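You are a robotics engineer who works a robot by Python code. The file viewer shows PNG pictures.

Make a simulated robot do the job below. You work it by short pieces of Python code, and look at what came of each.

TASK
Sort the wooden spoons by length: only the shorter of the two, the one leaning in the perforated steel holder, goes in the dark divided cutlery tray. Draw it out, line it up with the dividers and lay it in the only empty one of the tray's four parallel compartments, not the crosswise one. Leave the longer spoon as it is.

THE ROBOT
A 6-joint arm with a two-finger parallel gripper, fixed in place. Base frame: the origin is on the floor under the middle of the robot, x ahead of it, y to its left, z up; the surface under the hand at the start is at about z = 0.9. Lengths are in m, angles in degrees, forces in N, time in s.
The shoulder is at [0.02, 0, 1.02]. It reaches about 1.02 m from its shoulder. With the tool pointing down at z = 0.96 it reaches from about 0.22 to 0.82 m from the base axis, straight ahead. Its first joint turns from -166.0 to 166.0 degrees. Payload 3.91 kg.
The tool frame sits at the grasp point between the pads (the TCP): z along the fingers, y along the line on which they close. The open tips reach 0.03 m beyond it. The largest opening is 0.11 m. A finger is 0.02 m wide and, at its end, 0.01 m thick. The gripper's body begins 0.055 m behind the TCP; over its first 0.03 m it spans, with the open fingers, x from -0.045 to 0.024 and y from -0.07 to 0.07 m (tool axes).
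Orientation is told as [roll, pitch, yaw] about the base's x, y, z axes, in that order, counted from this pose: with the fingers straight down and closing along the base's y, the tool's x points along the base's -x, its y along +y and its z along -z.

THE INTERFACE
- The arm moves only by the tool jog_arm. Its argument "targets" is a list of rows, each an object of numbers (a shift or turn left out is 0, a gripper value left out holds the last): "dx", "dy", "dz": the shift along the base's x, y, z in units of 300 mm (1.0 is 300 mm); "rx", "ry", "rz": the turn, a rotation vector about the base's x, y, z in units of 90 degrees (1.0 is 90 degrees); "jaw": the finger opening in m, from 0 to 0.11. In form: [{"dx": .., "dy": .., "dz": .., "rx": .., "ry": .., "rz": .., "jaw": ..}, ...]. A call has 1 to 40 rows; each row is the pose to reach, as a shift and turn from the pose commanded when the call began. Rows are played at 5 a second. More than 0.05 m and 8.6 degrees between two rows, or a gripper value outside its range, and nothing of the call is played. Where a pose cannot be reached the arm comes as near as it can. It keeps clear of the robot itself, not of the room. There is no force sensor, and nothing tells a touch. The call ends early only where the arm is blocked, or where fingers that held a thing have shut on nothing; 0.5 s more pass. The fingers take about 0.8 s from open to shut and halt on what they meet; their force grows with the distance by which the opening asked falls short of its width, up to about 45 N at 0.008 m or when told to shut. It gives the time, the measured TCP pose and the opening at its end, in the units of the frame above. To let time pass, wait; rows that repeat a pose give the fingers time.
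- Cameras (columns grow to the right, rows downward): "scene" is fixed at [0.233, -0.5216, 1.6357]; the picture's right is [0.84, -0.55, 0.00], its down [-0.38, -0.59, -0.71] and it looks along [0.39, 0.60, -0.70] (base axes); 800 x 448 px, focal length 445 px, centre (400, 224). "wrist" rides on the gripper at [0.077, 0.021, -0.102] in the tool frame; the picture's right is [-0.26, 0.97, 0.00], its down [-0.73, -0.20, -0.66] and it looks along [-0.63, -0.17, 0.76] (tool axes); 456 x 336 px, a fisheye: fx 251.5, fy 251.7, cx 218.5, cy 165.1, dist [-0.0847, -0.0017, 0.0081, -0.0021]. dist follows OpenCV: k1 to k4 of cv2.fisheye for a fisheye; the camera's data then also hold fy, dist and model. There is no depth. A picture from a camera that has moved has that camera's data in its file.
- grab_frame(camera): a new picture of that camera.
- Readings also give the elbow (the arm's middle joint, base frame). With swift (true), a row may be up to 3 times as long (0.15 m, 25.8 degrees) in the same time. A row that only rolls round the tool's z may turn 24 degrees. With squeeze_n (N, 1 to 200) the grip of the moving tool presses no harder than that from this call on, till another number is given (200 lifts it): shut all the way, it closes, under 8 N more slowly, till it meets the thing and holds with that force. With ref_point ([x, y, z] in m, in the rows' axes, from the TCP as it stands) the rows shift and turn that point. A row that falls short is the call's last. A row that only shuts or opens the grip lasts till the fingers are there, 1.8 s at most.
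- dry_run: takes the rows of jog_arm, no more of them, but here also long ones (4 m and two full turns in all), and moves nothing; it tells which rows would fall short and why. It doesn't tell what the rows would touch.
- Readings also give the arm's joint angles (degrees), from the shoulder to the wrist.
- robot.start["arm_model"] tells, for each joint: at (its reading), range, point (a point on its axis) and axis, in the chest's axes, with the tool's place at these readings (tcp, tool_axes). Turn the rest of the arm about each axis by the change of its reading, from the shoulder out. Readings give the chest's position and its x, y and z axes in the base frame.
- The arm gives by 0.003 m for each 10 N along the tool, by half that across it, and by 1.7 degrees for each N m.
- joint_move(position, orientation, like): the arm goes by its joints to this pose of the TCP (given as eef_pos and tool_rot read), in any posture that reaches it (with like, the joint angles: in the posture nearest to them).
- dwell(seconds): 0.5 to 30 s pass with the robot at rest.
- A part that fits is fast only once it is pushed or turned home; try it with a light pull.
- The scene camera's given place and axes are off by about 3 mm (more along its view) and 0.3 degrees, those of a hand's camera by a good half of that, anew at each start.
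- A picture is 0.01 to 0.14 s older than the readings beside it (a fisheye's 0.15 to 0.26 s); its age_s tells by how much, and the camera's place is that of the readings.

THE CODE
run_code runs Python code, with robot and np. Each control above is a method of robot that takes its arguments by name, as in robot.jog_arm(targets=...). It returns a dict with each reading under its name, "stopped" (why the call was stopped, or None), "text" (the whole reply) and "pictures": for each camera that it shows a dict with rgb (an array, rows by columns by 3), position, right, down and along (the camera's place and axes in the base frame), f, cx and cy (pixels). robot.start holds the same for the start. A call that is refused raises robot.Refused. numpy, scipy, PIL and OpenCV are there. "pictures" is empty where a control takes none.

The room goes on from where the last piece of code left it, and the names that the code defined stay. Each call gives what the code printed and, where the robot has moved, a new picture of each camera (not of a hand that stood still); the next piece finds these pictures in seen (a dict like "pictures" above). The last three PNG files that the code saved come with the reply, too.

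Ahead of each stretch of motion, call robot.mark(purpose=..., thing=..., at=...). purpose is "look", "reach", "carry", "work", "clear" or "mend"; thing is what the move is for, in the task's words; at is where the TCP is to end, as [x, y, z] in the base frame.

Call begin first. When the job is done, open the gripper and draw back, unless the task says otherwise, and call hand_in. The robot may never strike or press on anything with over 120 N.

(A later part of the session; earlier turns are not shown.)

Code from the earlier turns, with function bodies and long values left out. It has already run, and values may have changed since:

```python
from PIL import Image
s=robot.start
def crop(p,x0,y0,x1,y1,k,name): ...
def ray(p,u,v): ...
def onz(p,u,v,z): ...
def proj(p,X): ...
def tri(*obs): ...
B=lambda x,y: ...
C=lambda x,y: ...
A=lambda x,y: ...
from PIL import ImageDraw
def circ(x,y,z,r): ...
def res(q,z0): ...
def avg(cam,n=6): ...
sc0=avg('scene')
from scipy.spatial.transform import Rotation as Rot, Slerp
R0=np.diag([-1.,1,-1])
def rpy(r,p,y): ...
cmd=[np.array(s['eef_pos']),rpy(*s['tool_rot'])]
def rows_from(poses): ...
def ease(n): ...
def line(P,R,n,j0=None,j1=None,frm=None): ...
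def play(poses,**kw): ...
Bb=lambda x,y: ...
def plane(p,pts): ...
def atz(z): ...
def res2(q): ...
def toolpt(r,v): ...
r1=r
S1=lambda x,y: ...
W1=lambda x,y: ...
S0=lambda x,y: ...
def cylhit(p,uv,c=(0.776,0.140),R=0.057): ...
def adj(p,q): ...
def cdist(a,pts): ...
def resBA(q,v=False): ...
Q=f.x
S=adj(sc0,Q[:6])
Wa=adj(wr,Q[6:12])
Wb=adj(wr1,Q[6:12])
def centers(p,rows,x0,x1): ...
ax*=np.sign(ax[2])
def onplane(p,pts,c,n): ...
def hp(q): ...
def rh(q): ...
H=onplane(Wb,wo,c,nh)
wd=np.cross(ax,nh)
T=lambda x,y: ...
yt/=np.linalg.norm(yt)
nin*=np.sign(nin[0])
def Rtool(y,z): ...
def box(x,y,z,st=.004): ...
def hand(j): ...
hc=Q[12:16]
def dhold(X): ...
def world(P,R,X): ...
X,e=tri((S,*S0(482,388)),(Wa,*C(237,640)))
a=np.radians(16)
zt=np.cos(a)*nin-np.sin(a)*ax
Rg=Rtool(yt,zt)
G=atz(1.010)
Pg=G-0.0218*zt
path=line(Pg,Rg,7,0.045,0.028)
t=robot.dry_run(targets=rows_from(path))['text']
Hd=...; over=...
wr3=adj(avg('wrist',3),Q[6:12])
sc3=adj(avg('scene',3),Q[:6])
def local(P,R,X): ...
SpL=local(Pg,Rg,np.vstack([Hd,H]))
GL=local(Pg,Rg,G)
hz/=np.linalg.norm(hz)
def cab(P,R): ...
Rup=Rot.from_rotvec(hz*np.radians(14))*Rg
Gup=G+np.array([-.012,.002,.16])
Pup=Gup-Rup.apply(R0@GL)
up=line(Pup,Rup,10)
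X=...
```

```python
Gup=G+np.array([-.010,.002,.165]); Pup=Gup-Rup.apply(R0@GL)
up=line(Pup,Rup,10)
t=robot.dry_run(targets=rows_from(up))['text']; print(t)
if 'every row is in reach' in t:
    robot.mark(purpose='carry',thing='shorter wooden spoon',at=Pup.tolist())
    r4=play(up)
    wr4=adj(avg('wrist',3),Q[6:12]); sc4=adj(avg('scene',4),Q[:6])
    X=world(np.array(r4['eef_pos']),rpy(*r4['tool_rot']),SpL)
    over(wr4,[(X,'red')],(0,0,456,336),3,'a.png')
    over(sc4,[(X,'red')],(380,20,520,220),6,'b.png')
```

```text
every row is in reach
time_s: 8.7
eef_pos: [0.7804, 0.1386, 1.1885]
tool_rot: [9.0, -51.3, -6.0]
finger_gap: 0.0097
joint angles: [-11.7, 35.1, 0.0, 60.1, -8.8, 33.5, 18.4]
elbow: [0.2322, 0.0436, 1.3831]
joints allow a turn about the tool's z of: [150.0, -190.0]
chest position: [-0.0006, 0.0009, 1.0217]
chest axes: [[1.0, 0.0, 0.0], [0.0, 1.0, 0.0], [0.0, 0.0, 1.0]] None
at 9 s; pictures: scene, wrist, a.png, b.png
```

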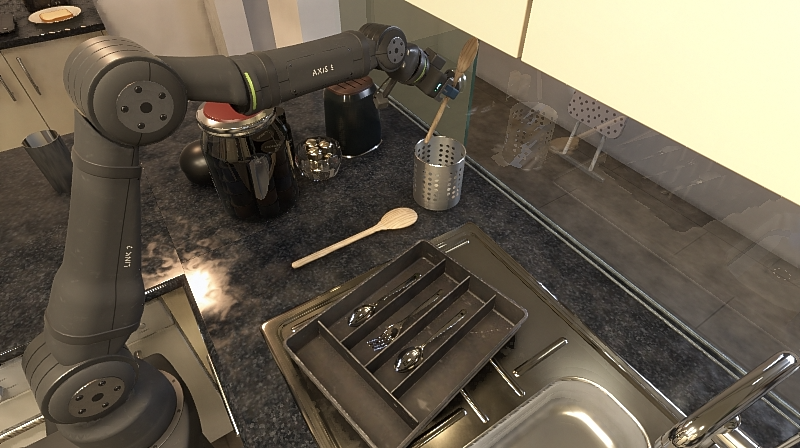

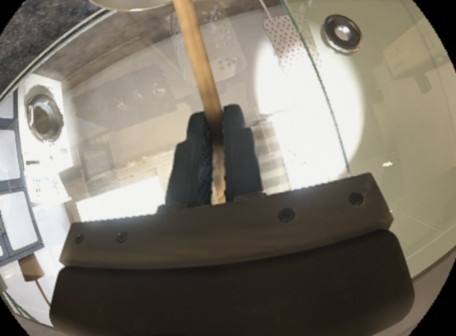

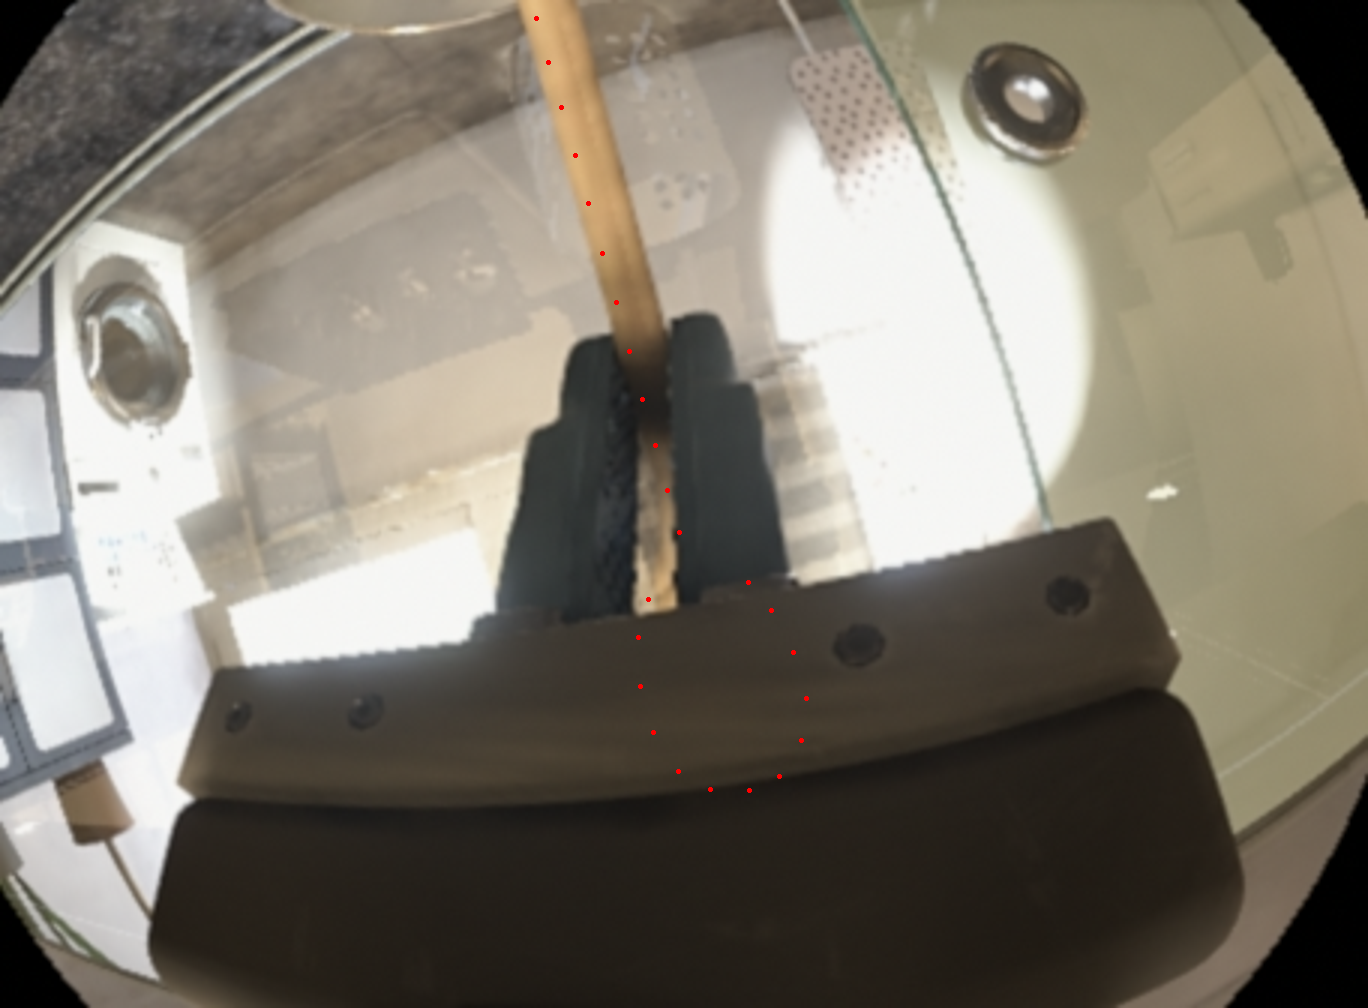

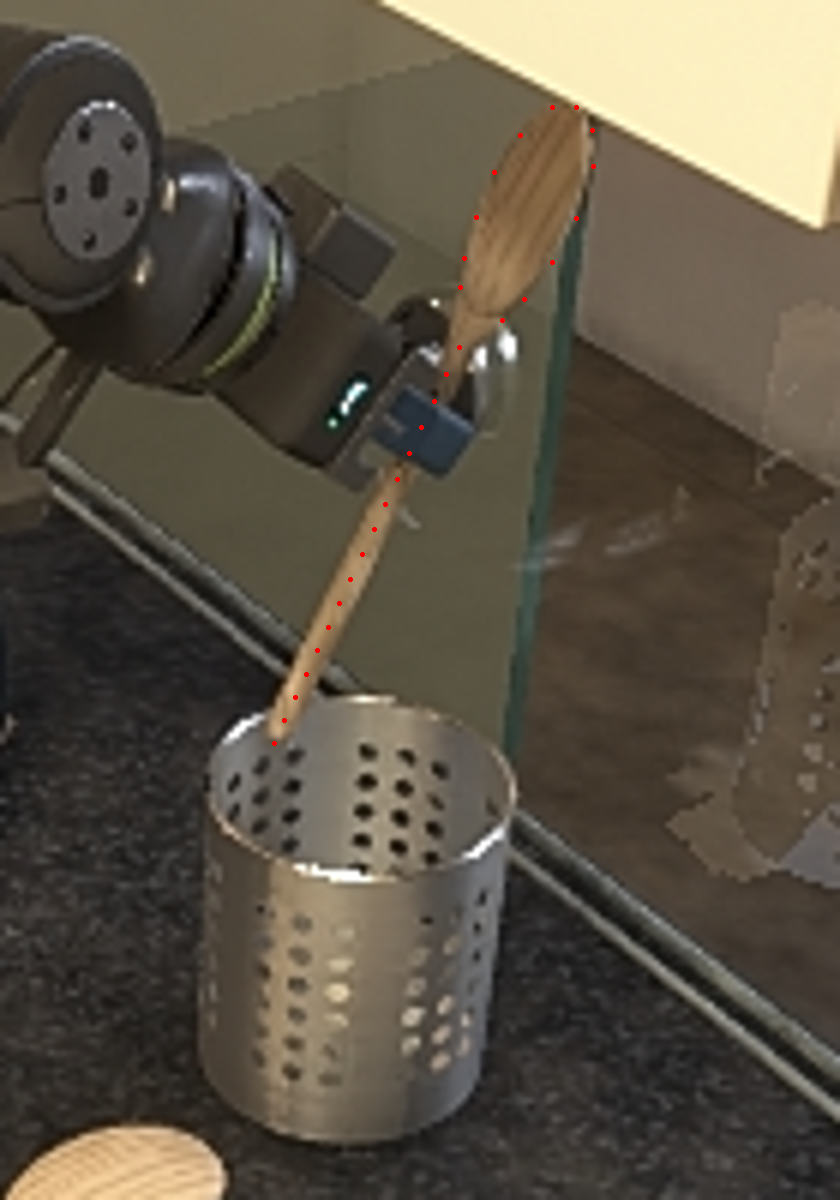

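```python
yaw=np.radians(11.05); u=np.array([np.cos(yaw),np.sin(yaw),0]); w=np.array([-np.sin(yaw),np.cos(yaw),0])
cen=np.array([0.5313,-0.2252,0])-0.030*w
Rpl=rpy(0,16,11.05)
Gh=cen+0.007*u+[0,0,.975]
def bez(G0,G1,G2,Ra,Rb,n):
    sl=Slerp([0,1],Rot.concatenate([Ra,Rb])); out=[]
    for t in ease(n):
        g=(1-t)**2*G0+2*t*(1-t)*G1+t*t*G2; R=sl(min(t,1)); out.append((g-R.apply(R0@GL),R,None))
    return out
car=bez(Gup,np.array([0.56,-0.10,1.13]),Gh,Rup,Rpl,19)
pp,pr=cmd
for P,R,j in car:
    X=world(P,R,SpL); print(P,round(np.linalg.norm(P-pp),3),round(np.degrees((R*pr.inv()).magnitude()),1),'end',X[0],round(dhold(X),4),'tip',X[-7],round(cab(P,R)[1],3)); pp,pr=P,R
print(robot.dry_run(targets=rows_from(car))['text'])
```

```text
[0.7762 0.1363 1.1878] 0.005 0.6 end [0.743  0.1486 1.055 ] 0.0298 tip [0.8394 0.1285 1.2788] 0.086
[0.7659 0.1253 1.1861] 0.015 1.6 end [0.7291 0.1368 1.0542] 0.0227 tip [0.8316 0.1182 1.2754] 0.087
[0.7503 0.1082 1.1832] 0.023 2.5 end [0.7078 0.1184 1.0528] 0.0249 tip [0.8197 0.1023 1.2697] 0.088
[0.7306 0.086  1.1789] 0.03 3.3 end [0.6809 0.0945 1.051 ] 0.0513 tip [0.8047 0.0817 1.2614] 0.091
[0.7082 0.0599 1.1729] 0.035 3.9 end [0.65   0.0662 1.0486] 0.0848 tip [0.7877 0.0575 1.2504] 0.094
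[0.6846 0.0309 1.1652] 0.038 4.5 end [0.6171 0.0347 1.0456] 0.1191 tip [0.7698 0.0307 1.2364] 0.098
[0.661  0.0001 1.1556] 0.04 4.9 end [0.5838 0.001  1.0419] 0.151 tip [0.7518 0.0022 1.2195] 0.102
[ 0.6385 -0.0316  1.144 ] 0.041 5.2 end [ 0.5515 -0.0338  1.0376] 0.1725 tip [ 0.7345 -0.0271  1.1996] 0.108
[ 0.6179 -0.0633  1.1306] 0.04 5.4 end [ 0.5216 -0.0687  1.0326] 0.1856 tip [ 0.7185 -0.0564  1.1771] 0.115
[ 0.5999 -0.0943  1.1155] 0.039 5.5 end [ 0.4951 -0.1029  1.0269] 0.199 tip [ 0.7042 -0.0849  1.1524] 0.123
[ 0.5848 -0.1237  1.099 ] 0.037 5.4 end [ 0.4726 -0.1355  1.0205] 0.215 tip [ 0.6918 -0.1121  1.126 ] 0.132
[ 0.5728 -0.1511  1.0816] 0.035 5.2 end [ 0.4543 -0.166   1.0135] 0.2329 tip [ 0.6816 -0.1374  1.0989] 0.142
[ 0.5638 -0.176   1.0639] 0.032 4.9 end [ 0.4403 -0.1936  1.0061] 0.2523 tip [ 0.6734 -0.1604  1.0719] 0.152
[ 0.5575 -0.1979  1.0466] 0.029 4.5 end [ 0.4303 -0.218   0.9986] 0.2718 tip [ 0.6672 -0.1808  1.0461] 0.163
[ 0.5536 -0.2166  1.0306] 0.025 3.9 end [ 0.4236 -0.2387  0.9914] 0.2897 tip [ 0.6627 -0.1982  1.0225] 0.173
[ 0.5513 -0.2316  1.0166] 0.021 3.3 end [ 0.4197 -0.2554  0.9849] 0.304 tip [ 0.6597 -0.2122  1.0023] 0.183
[ 0.5503 -0.2428  1.0056] 0.016 2.5 end [ 0.4176 -0.2678  0.9797] 0.3146 tip [ 0.6578 -0.2227  0.9867] 0.19
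[ 0.5499 -0.2497  0.9985] 0.01 1.6 end [ 0.4167 -0.2755  0.9762] 0.3211 tip [ 0.6568 -0.2292  0.9765] 0.195
[ 0.5498 -0.2522  0.996 ] 0.004 0.6 end [ 0.4165 -0.2782  0.975 ] 0.3234 tip [ 0.6565 -0.2315  0.973 ] 0.197
every row is in reach
at 9 s; pictures: scene, wrist
```

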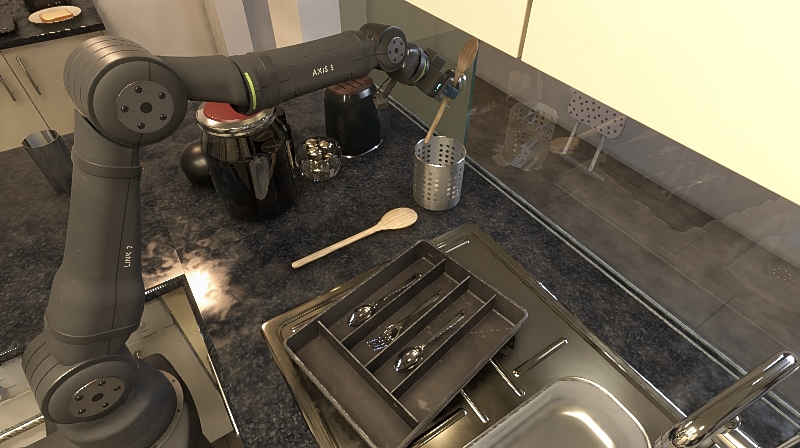

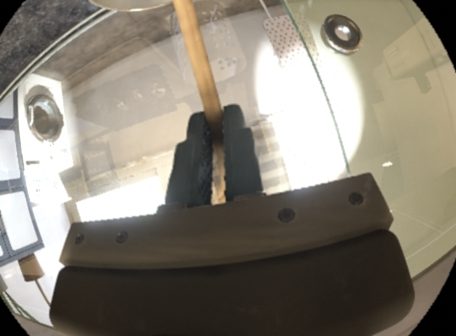

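```python
robot.mark(purpose='carry',thing='shorter wooden spoon',at=car[-1][0].tolist())
r5=play(car)
wr5=adj(avg('wrist',4),Q[6:12]); sc5=adj(avg('scene',4),Q[:6])
X=world(np.array(r5['eef_pos']),rpy(*r5['tool_rot']),SpL)
def seg(a,b,n=12): return np.linspace(a,b,n)
top=np.vstack([seg([.3969,-.2513,.945],[.6658,-.1988,.945]),seg([.4066,-.3113,.945],[.6775,-.2584,.945]),seg([.3969,-.2513,.945],[.4066,-.3113,.945],5)])
over(wr5,[(X,'red'),(top,'cyan'),(top-[0,0,.045],'lime')],(0,0,456,336),3,'a.png')
over(sc5,[(X,'red')],(380,240,570,448),6,'b.png')
```

```text
time_s: 12.8
eef_pos: [0.5489, -0.2517, 0.9939]
tool_rot: [0.0, 15.9, 11.0]
finger_gap: 0.0097
joint angles: [22.4, 42.7, 0.0, 66.1, -8.8, 84.5, -31.6]
elbow: [0.2639, -0.1035, 1.3503]
joints allow a turn about the tool's z of: [200.0, -140.0]
chest position: [-0.0005, 0.0008, 1.0217]
chest axes: [[1.0, 0.0, -0.0001], [0.0, 1.0, 0.0001], [0.0001, -0.0001, 1.0]] None
at 13 s; pictures: scene, wrist, a.png, b.png
```

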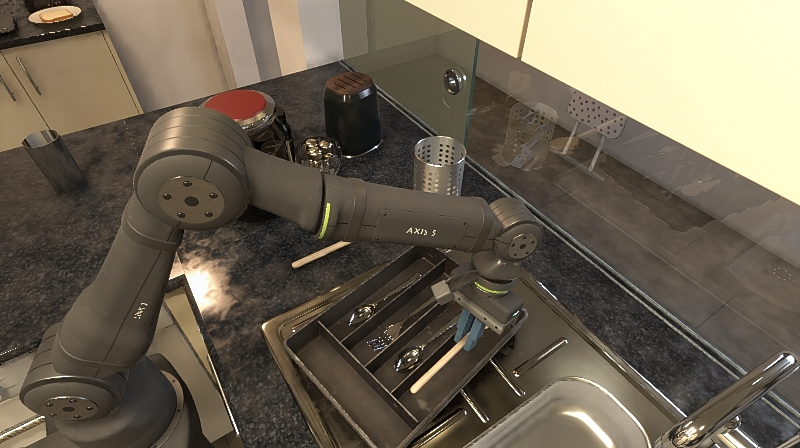

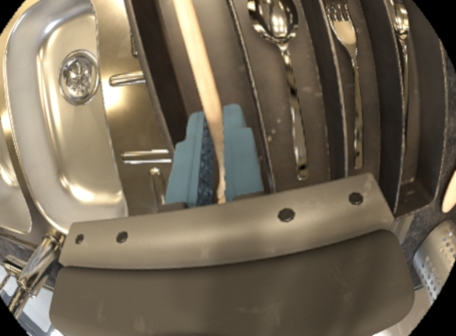

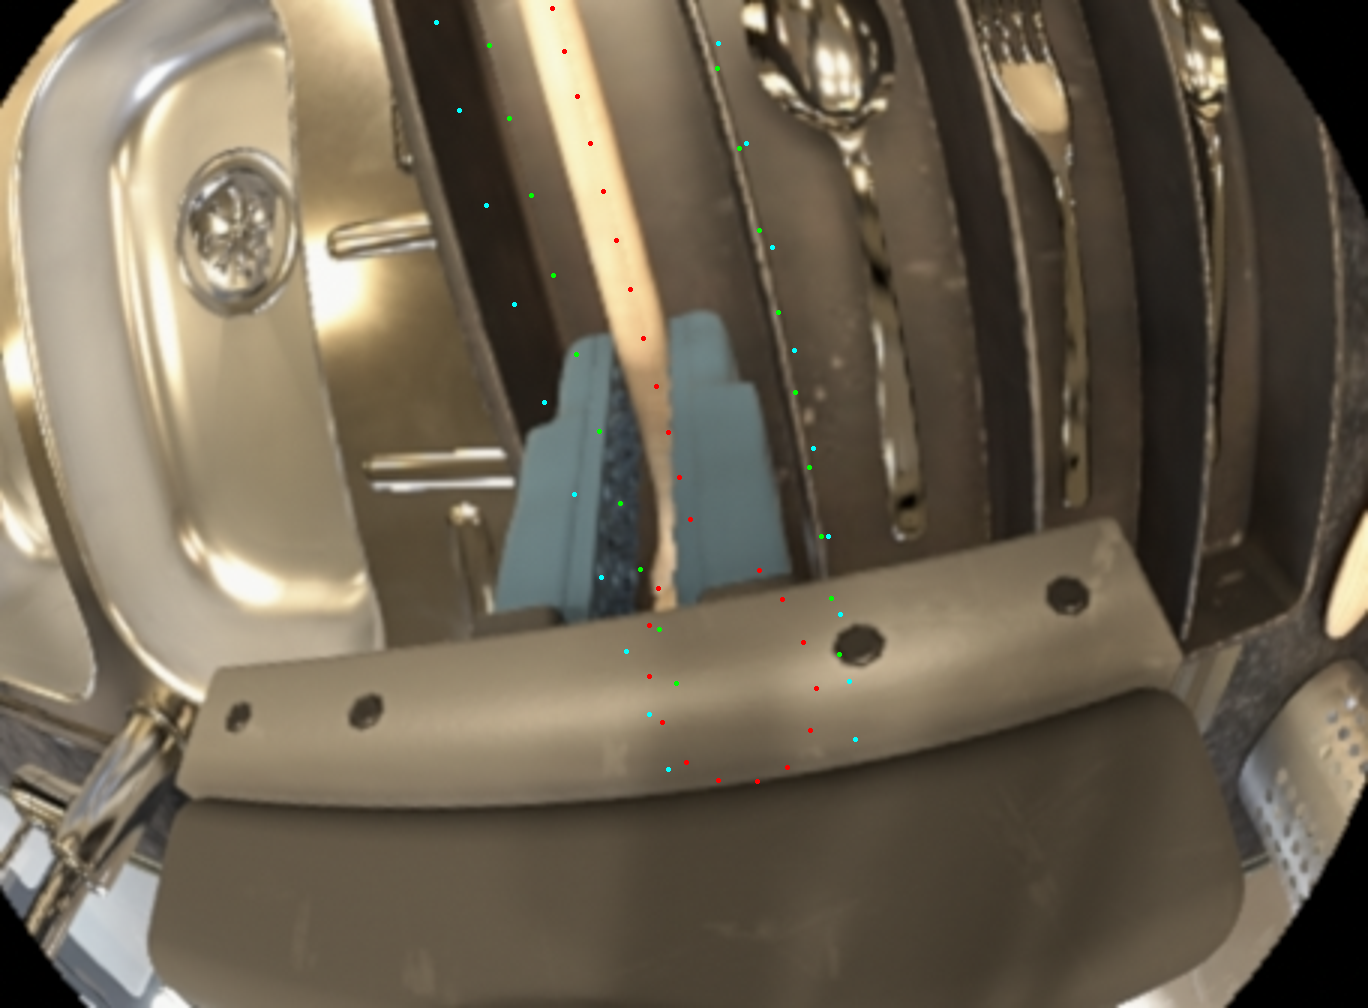

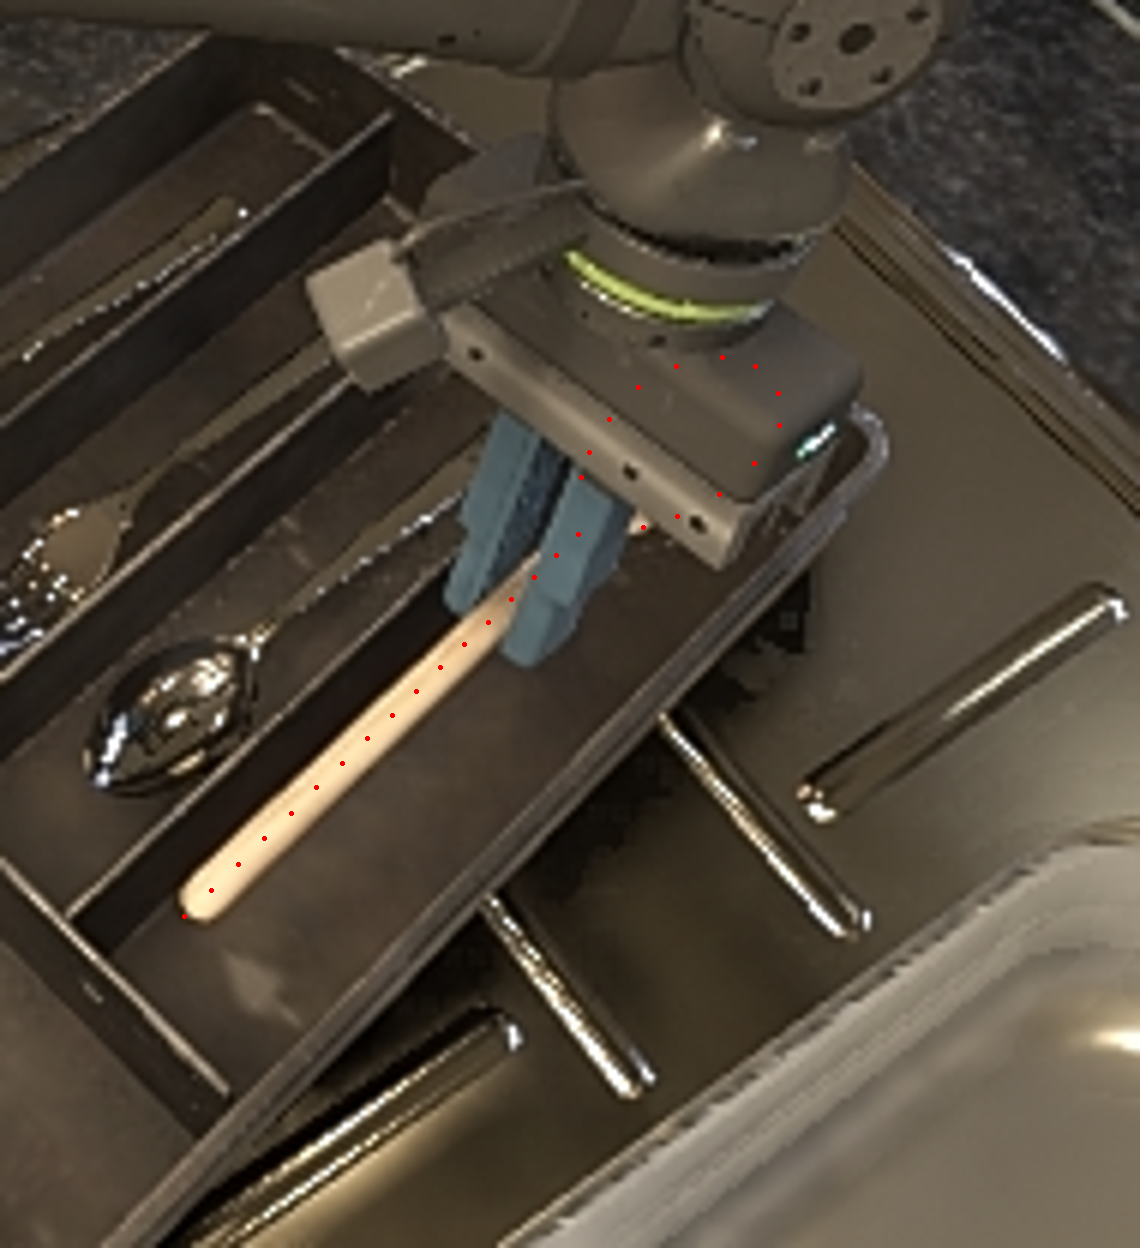

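```python
def cropg(p,x0,y0,x1,y1,k,name,g=1.9):
    Image.fromarray(np.clip(p['rgb'][y0:y1,x0:x1]*g,0,255).astype(np.uint8)).resize(((x1-x0)*k,(y1-y0)*k),Image.BICUBIC).save(name)
cropg(wr5,110,0,456,230,4,'a.png')
cropg(sc0,360,235,535,400,7,'b.png')
```

```text
at 13 s; pictures: a.png, b.png
```

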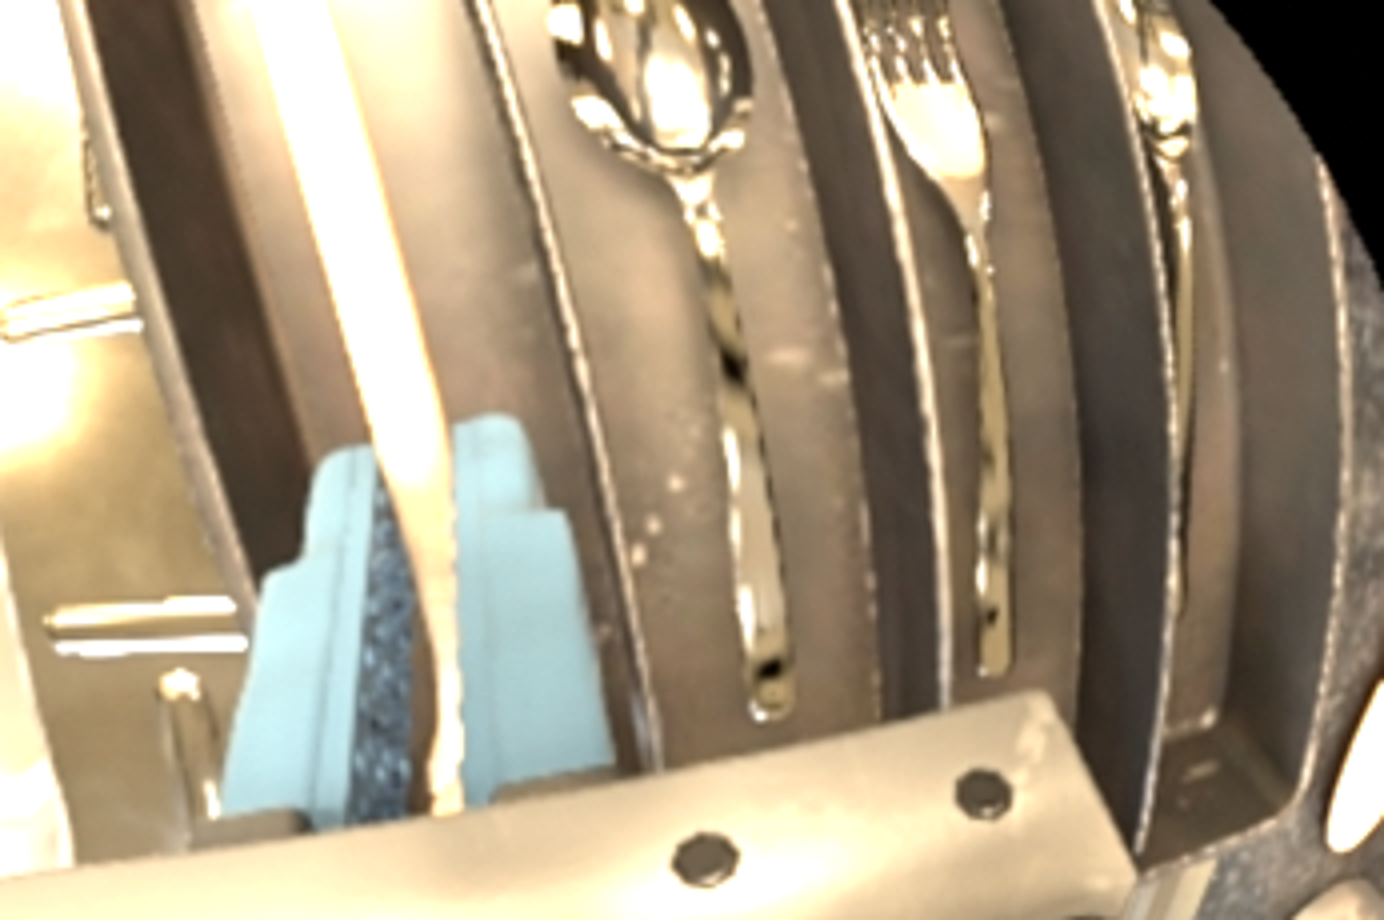

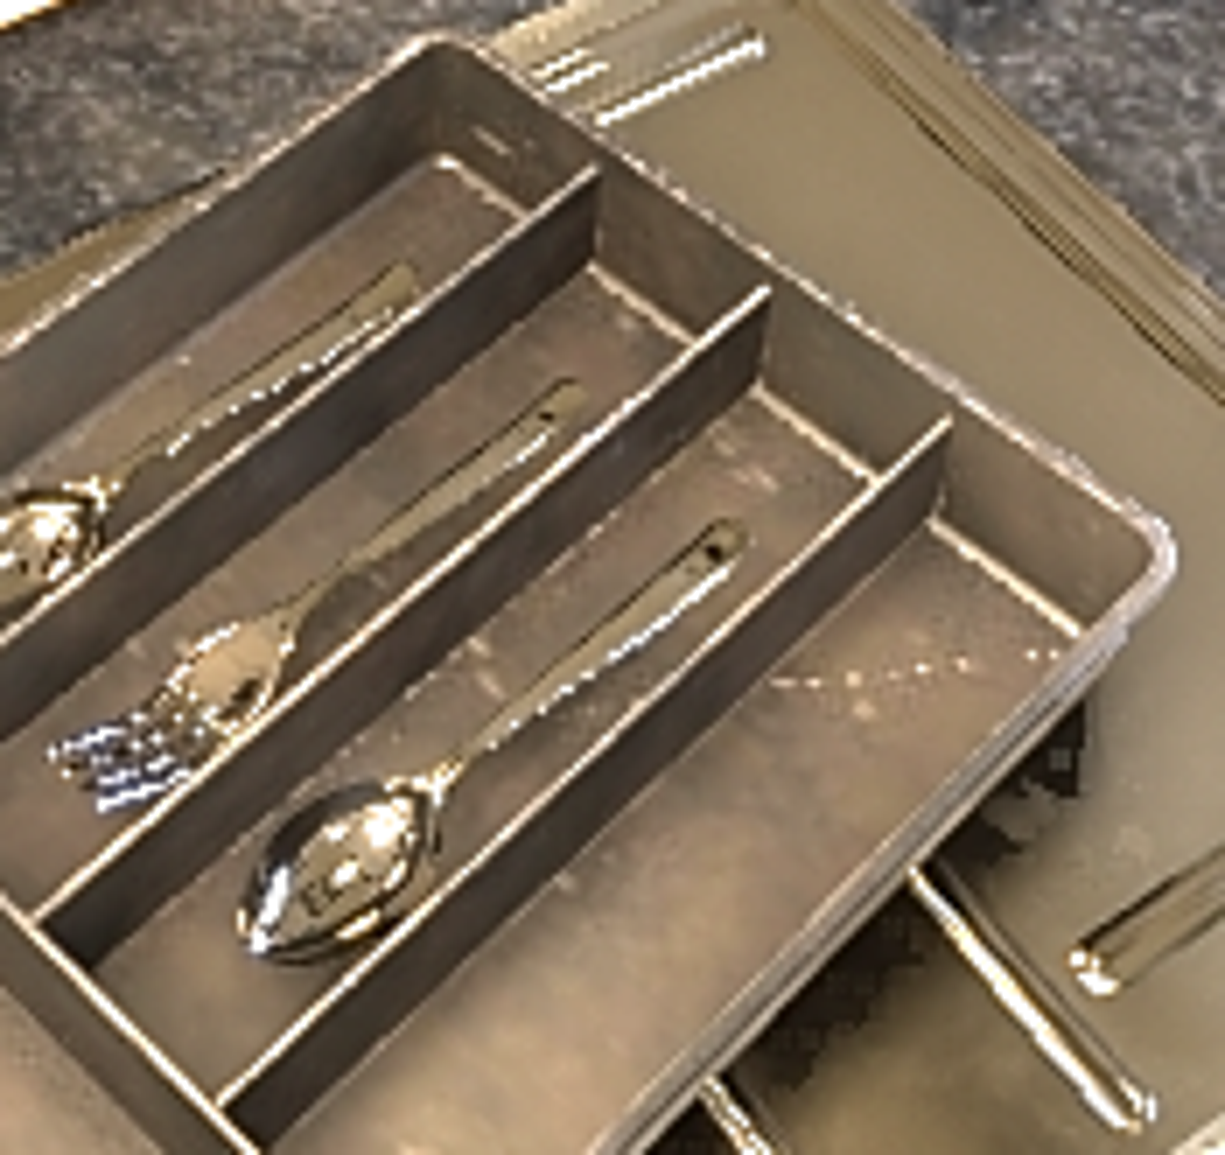

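```python
W5=lambda x,y:(110+x/4-.5,y/4-.5); S5=lambda x,y:(360+x/7-.5,235+y/7-.5)
def tc(X): return np.array([(X-cen)@u,(X-cen)@w,X[2]])
for nm,a,b in [('m1',(480,648),(830,378)),('m2',(489,686),(785,358)),('m3',(565,880),(522,270)),('m4',(372,582),(958,342)),('m5',(183,360),(1223,367)),('corner',(443,160),(1213,717)),('wallmark',(490,140),(1203,770)),('div1 end',(597,170),(1140,852)),('spoon end',(742,522),(772,722)),('fork end',(578,380),(992,678)),('m6',(780,683),(605,630))]:
    X,e=tri((S,*S5(*a)),(wr5,*W5(*b))); print(nm,tc(X),round(e[0],4))
L={'d3top':[(482,8),(560,290),(650,740)],'d2top':[(845,10),(915,300),(945,690)],'d1top':[(1100,10),(1168,350),(1150,780)],'outer rim':[(80,10),(150,290),(235,570)],'outer inner edge':[(93,10),(163,290),(245,570)]}
for k,v in L.items():
    for z in (.943,.95): print(k,[tc(onz(wr5,*W5(*q),z)) for q in v])
L={'d2foot':[(765,10),(840,320),(882,700)],'d1foot':[(998,10),(1075,350),(1078,700)],'outer foot':[(187,10),(250,260),(305,450)]}
for k,v in L.items():
    for z in (.9,.906): print(k,[tc(onz(wr5,*W5(*q),z)) for q in v])
L={'S d3top':[(220,1105),(948,418)],'S d2top':[(35,920),(768,288)],'S d1top':[(5,638),(597,170)]}
for k,v in L.items():
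    for z in (.943,.95): print(k,[tc(onz(S,*S5(*q),z)) for q in v])
L={'S d3foot':[(275,1148),(930,522)],'S d2foot':[(95,975),(755,388)],'S d1foot':[(5,738),(590,265)],'end foot':[(1075,632)]}
for k,v in L.items():
    for z in (.9,.906): print(k,[tc(onz(S,*S5(*q),z)) for q in v])
X=world(np.array(r5['eef_pos']),rpy(*r5['tool_rot']),SpL); print(tc(X[0]),tc(X[-7]),tc(wr5['position']))
```

```text
m1 [0.0095 0.0817 0.9138] 0.0016
m2 [0.0041 0.073  0.9115] 0.0017
m3 [-0.0238  0.0222  0.9129] 0.0009
m4 [0.0086 0.1206 0.9018] 0.0023
m5 [0.0239 0.2154 0.8983] 0.0021
corner [0.1386 0.2199 0.8936] 0.0013
wallmark [0.1486 0.2091 0.9047] 0.0007
div1 end [0.1421 0.1613 0.9357] 0.0001
spoon end [0.0791 0.054  0.9298] 0.001
fork end [0.2871 0.2682 0.5949] 0.002
m6 [0.0582 0.0215 0.9116] 0.0009
d3top [array([-0.0735,  0.0269,  0.943 ]), array([-0.02  ,  0.0269,  0.943 ]), array([0.0683, 0.0265, 0.943 ])]
d3top [array([-0.0719,  0.0267,  0.95  ]), array([-0.0206,  0.0267,  0.95  ]), array([0.0641, 0.0263, 0.95  ])]
d2top [array([-0.0651,  0.0913,  0.943 ]), array([-0.0086,  0.0913,  0.943 ]), array([0.0714, 0.0907, 0.943 ])]
d2top [array([-0.0638,  0.0884,  0.95  ]), array([-0.0096,  0.0885,  0.95  ]), array([0.0671, 0.0879, 0.95  ])]
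d1top [array([-0.0685,  0.1545,  0.943 ]), array([0.0059, 0.1549, 0.943 ]), array([0.1117, 0.1543, 0.943 ])]
d1top [array([-0.0671,  0.1491,  0.95  ]), array([0.0043, 0.1495, 0.95  ]), array([0.1058, 0.1488, 0.95  ])]
outer rim [array([-0.0992, -0.042 ,  0.943 ]), array([-0.0393, -0.0425,  0.943 ]), array([ 0.0162, -0.0429,  0.943 ])]
outer rim [array([-0.0965, -0.0394,  0.95  ]), array([-0.039 , -0.0399,  0.95  ]), array([ 0.0142, -0.0403,  0.95  ])]
outer inner edge [array([-0.098 , -0.0395,  0.943 ]), array([-0.0384, -0.0401,  0.943 ]), array([ 0.0167, -0.041 ,  0.943 ])]
outer inner edge [array([-0.0953, -0.037 ,  0.95  ]), array([-0.0382, -0.0376,  0.95  ]), array([ 0.0146, -0.0384,  0.95  ])]
d2foot [array([-0.0739,  0.0892,  0.9   ]), array([0.0002, 0.089 , 0.9   ]), array([0.0965, 0.0895, 0.9   ])]
d2foot [array([-0.0727,  0.0873,  0.906 ]), array([-0.0008,  0.0871,  0.906 ]), array([0.0929, 0.0876, 0.906 ])]
d1foot [array([-0.0741,  0.1522,  0.9   ]), array([0.0137, 0.1543, 0.9   ]), array([0.1115, 0.1534, 0.9   ])]
d1foot [array([-0.0729,  0.1486,  0.906 ]), array([0.0124, 0.1506, 0.906 ]), array([0.1074, 0.1497, 0.906 ])]
outer foot [array([-0.104 , -0.0333,  0.9   ]), array([-0.0399, -0.0344,  0.9   ]), array([ 0.0053, -0.0344,  0.9   ])]
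outer foot [array([-0.102 , -0.0318,  0.906 ]), array([-0.0398, -0.0329,  0.906 ]), array([ 0.0042, -0.0328,  0.906 ])]
S d3top [array([-0.1356,  0.0313,  0.943 ]), array([0.1385, 0.0318, 0.943 ])]
S d3top [array([-0.1378,  0.0289,  0.95  ]), array([0.1335, 0.0294, 0.95  ])]
S d2top [array([-0.1359,  0.0949,  0.943 ]), array([0.1385, 0.0946, 0.943 ])]
S d2top [array([-0.138 ,  0.0919,  0.95  ]), array([0.1336, 0.0916, 0.95  ])]
S d1top [array([-0.0901,  0.1588,  0.943 ]), array([0.1369, 0.1575, 0.943 ])]
S d1top [array([-0.0927,  0.1551,  0.95  ]), array([0.132 , 0.1539, 0.95  ])]
S d3foot [array([-0.1204,  0.0289,  0.9   ]), array([0.1361, 0.0282, 0.9   ])]
S d3foot [array([-0.1222,  0.027 ,  0.906 ]), array([0.1322, 0.0263, 0.906 ])]
S d2foot [array([-0.1217,  0.0919,  0.9   ]), array([0.1372, 0.0922, 0.9   ])]
S d2foot [array([-0.1236,  0.0895,  0.906 ]), array([0.1332, 0.0898, 0.906 ])]
S d1foot [array([-0.0941,  0.1581,  0.9   ]), array([0.1372, 0.1563, 0.9   ])]
S d1foot [array([-0.0962,  0.1551,  0.906 ]), array([0.1332, 0.1534, 0.906 ])]
end foot [array([ 0.1356, -0.0213,  0.9   ])]
end foot [array([ 0.1317, -0.0228,  0.906 ])]
[-0.1236  0.0007  0.9727] [0.1209 0.0004 0.9711] [-0.0336  0.0214  1.114 ]
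at 13 s; pictures: none, as the robot has not moved
```

```python
mk=[((480,648),(830,378)),((489,686),(785,358)),((565,880),(522,270)),((372,582),(958,342)),((183,360),(1223,367)),((443,160),(1213,717)),((780,683),(605,630))]
for z in (.897,.9,.902,.904,.906,.909):
    D=np.array([tc(onz(wr5,*W5(*b),z))-tc(onz(S,*S5(*a),z)) for a,b in mk])[:,:2]; print(z,D.mean(0),D.std(0))
O=lambda x,y:(380+x/6-.5,240+y/6-.5)
print('spoon end',tc(onz(S,*O(190,915),.973)))
for v,o in [((0.01,-0.013,0.03),(525,668)),((0.01,0.013,0.03),(446,607))]:
    Xf=toolpt(r5,v); print(tc(Xf),tc(onz(S,*O(*o),Xf[2])))
print('lowest tip',toolpt(r5,(-.01,0,.03)),'cmd-meas',cmd[0]-r5['eef_pos'])
```

```text
0.897 [-0.0036 -0.0043] [0.0008 0.0016]
0.9 [-0.0029 -0.0042] [0.0009 0.0011]
0.902 [-0.0025 -0.0042] [0.001 0.001]
0.904 [-0.0021 -0.0041] [0.0012 0.0011]
0.906 [-0.0017 -0.004 ] [0.0014 0.0014]
0.909 [-0.001  -0.0039] [0.0019 0.002 ]
spoon end [-0.1224 -0.0001  0.973 ]
[-0.0057 -0.0124  0.9678] [-0.0047 -0.014   0.9678]
[-0.0056  0.0136  0.9678] [-0.0059  0.0135  0.9678]
lowest tip [ 0.5503 -0.2514  0.9623] cmd-meas [ 0.0009 -0.0005  0.0021]
at 13 s; pictures: none, as the robot has not moved
```

```python
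Rpl2=rpy(0,14.7,11.0); Gd=Gh-0.0045*w-0.001*u-[0,0,.059]; Pd=Gd-Rpl2.apply(R0@GL)
dn=bez(Gh,Gd+[0,0,.03],Gd,Rpl,Rpl2,7)
robot.mark(purpose='carry',thing='shorter wooden spoon',at=Pd.tolist())
r6=play(dn); print(Pd)
wr6=adj(avg('wrist',3),Q[6:12]); sc6=adj(avg('scene',3),Q[:6])
crop(wr6,0,0,456,336,3,'a.png'); cropg(sc6,380,260,560,448,6,'b.png',1.4)
```

```text
time_s: 14.7
eef_pos: [0.5492, -0.2557, 0.9373]
tool_rot: [-0.1, 14.4, 11.0]
finger_gap: 0.0097
joint angles: [23.0, 45.8, 0.0, 69.5, -8.3, 76.8, -31.4]
elbow: [0.2794, -0.1108, 1.3326]
joints allow a turn about the tool's z of: [200.0, -140.0]
chest position: [-0.0006, 0.0009, 1.0217]
chest axes: [[1.0, 0.0, 0.0], [0.0, 1.0, 0.0], [0.0, 0.0, 1.0]] None
[ 0.5492 -0.2569  0.9371]
at 15 s; pictures: scene, wrist, a.png, b.png
```

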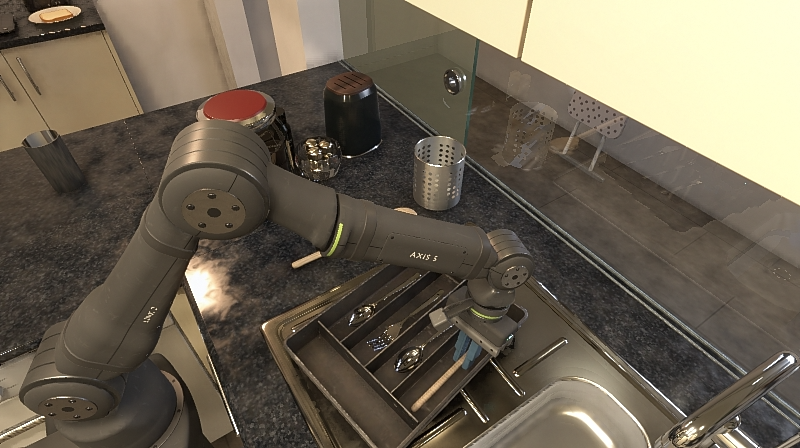

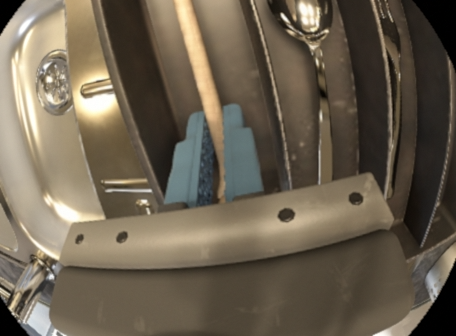

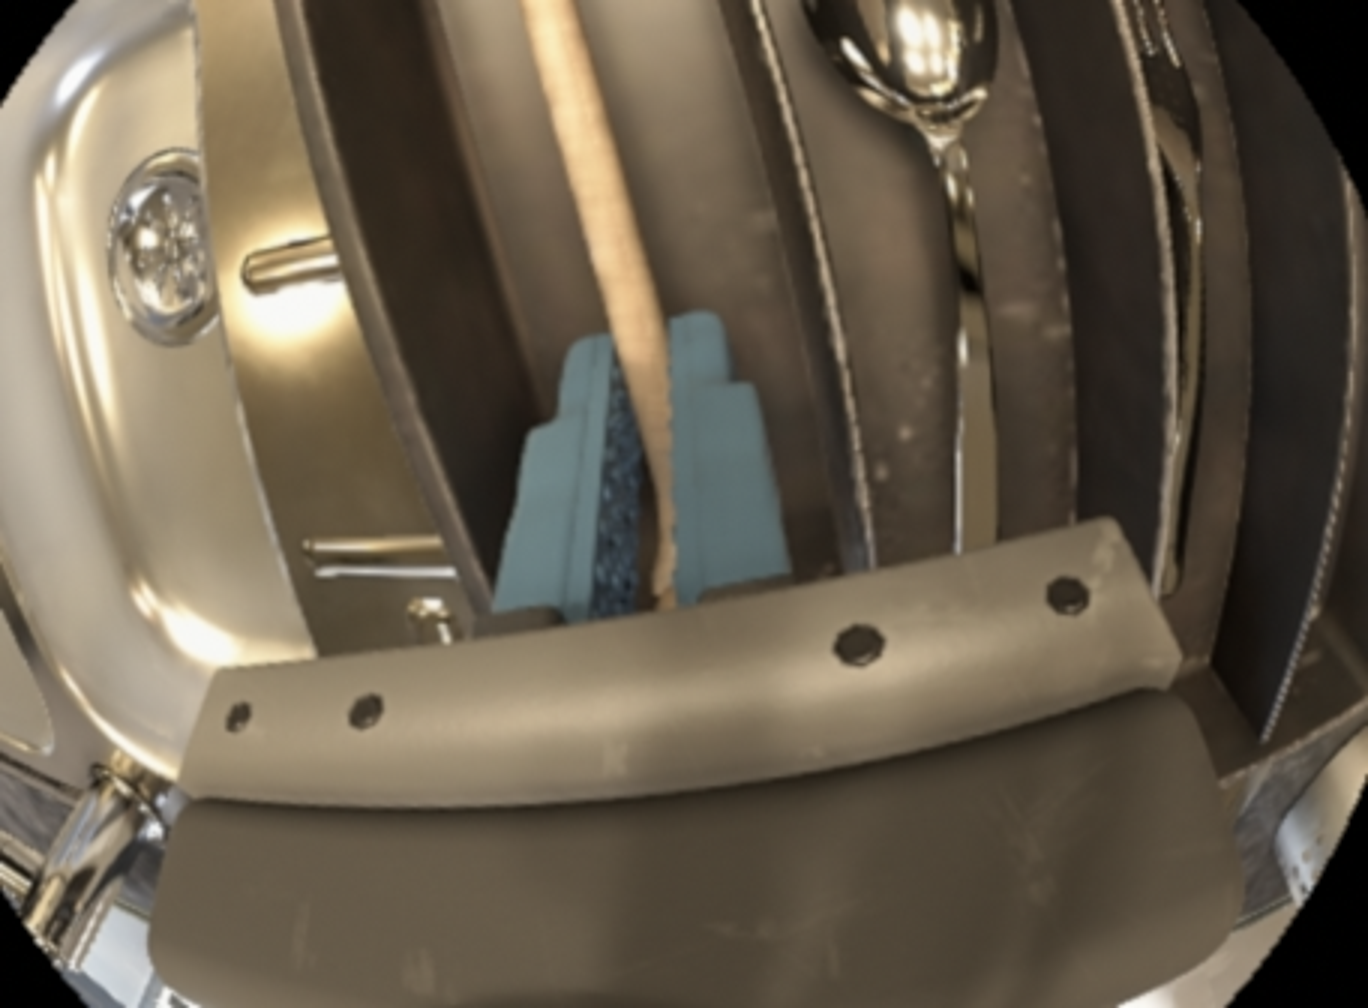

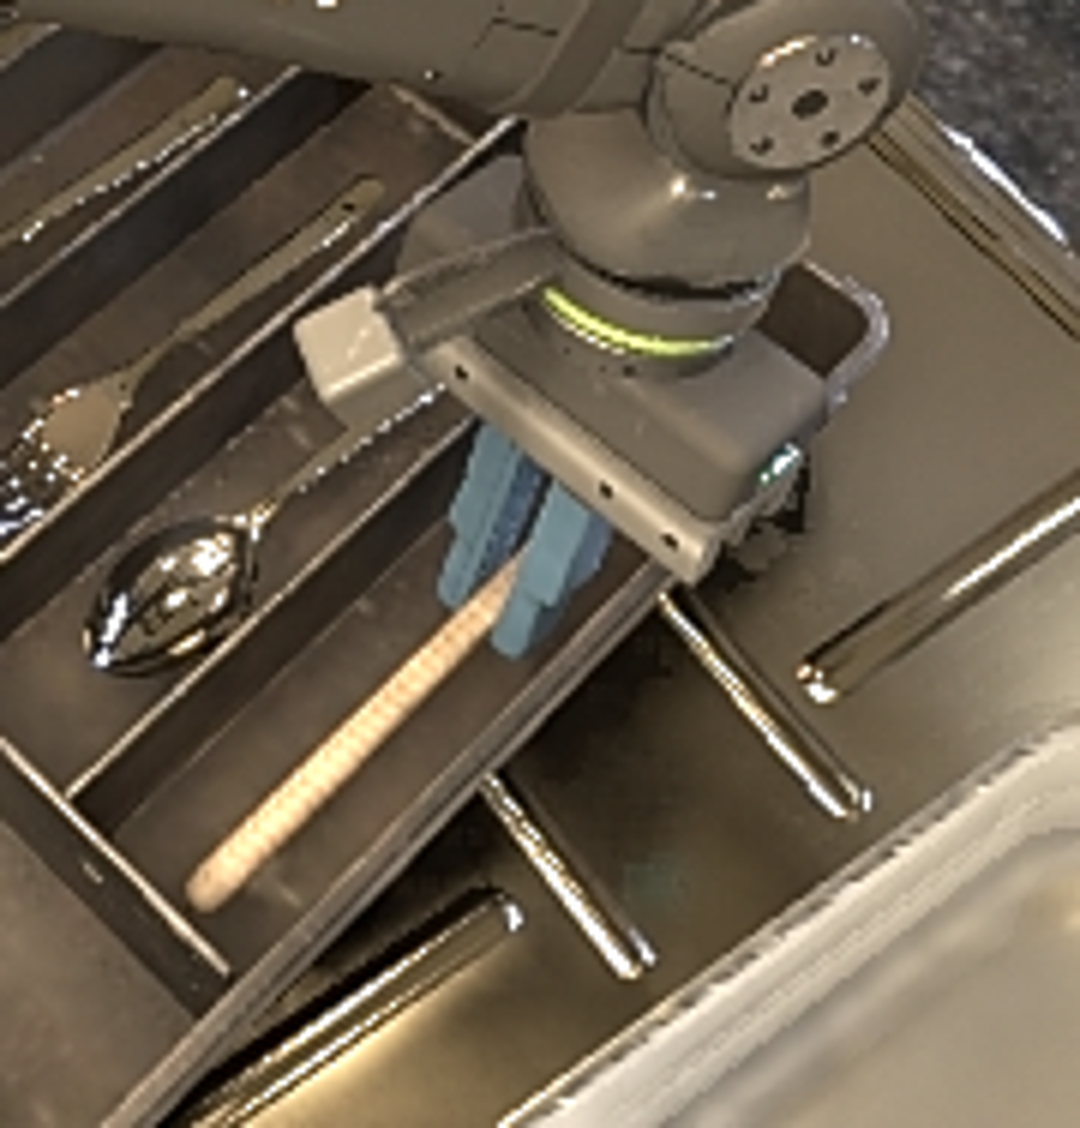

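```python
for a,b in [((830,378),(1055,330)),((785,358),(1012,308)),((522,270),(757,217)),((676,483),(906,432)),((791,226),(1025,180))]:
    X,e=tri((wr5,*W5(*a)),(wr6,*C(*b))); print(tc(X),round(e[0],4))
for z in (.9,.903,.906):
    print(z,[tc(onz(wr6,*C(*q),z))[1].round(4) for q in [(492,245),(775,235),(1066,260),(1248,270)]])
print(toolpt(r6,(-.01,0,.03)),world(np.array(r6['eef_pos']),rpy(*r6['tool_rot']),SpL)[[0,-7]])
```

```text
[0.0071 0.0772 0.925 ] 0.0006
[0.0023 0.0692 0.9218] 0.0006
[-0.0255  0.022   0.9472] 0.0007
[0.0232 0.0427 0.9231] 0.0012
[-0.0239  0.0736  0.9288] 0.0001
0.9 [np.float64(-0.0307), np.float64(0.0274), np.float64(0.0941), np.float64(0.158)]
0.903 [np.float64(-0.0298), np.float64(0.0273), np.float64(0.0927), np.float64(0.1553)]
0.906 [np.float64(-0.0288), np.float64(0.0271), np.float64(0.0912), np.float64(0.1526)]
[ 0.5514 -0.2553  0.9058] [[ 0.4165 -0.2816  0.9126]
 [ 0.6564 -0.235   0.9174]]
at 15 s; pictures: none, as the robot has not moved
```

```python
Ge=np.array([0.50,-0.19,1.11]); Re=rpy(0,0,11)
out=[(Pd,Rpl2,0.022)]+bez(Gd,Gd+[0,0,.17],Ge,Rpl2,Re,11)
print([tc(world(P,R,np.array([0,0,.03]))) for P,R,j in out[:6]])
t=robot.dry_run(targets=rows_from(out))['text']; print(t)
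if 'every row is in reach' in t:
    robot.mark(purpose='clear',thing='shorter wooden spoon',at=out[-1][0].tolist())
    r7=play(out)
    wr7=adj(avg('wrist',3),Q[6:12]); sc7=adj(avg('scene',3),Q[:6])
    crop(wr7,0,0,456,336,3,'a.png'); cropg(sc7,360,260,560,448,6,'b.png',1.2)
```

```text
[array([ 0.0039, -0.0045,  0.9081]), array([ 0.004 , -0.0045,  0.9159]), array([ 0.0039, -0.0039,  0.9365]), array([ 0.0033, -0.002 ,  0.9652]), array([0.0018, 0.0023, 0.9969]), array([-0.0008,  0.0095,  1.0275])]
every row is in reach
time_s: 17.8
eef_pos: [0.5001, -0.189, 1.1303]
tool_rot: [-0.3, 0.2, 11.1]
finger_gap: 0.0215
joint angles: [21.3, 21.2, 0.0, 77.0, -0.4, 81.7, -32.4]
elbow: [0.1375, -0.0434, 1.4228]
joints allow a turn about the tool's z of: [200.0, -140.0]
chest position: [-0.0006, 0.0009, 1.0217]
chest axes: [[1.0, 0.0, 0.0], [0.0, 1.0, 0.0], [0.0, 0.0, 1.0]] None
at 18 s; pictures: scene, wrist, a.png, b.png
```

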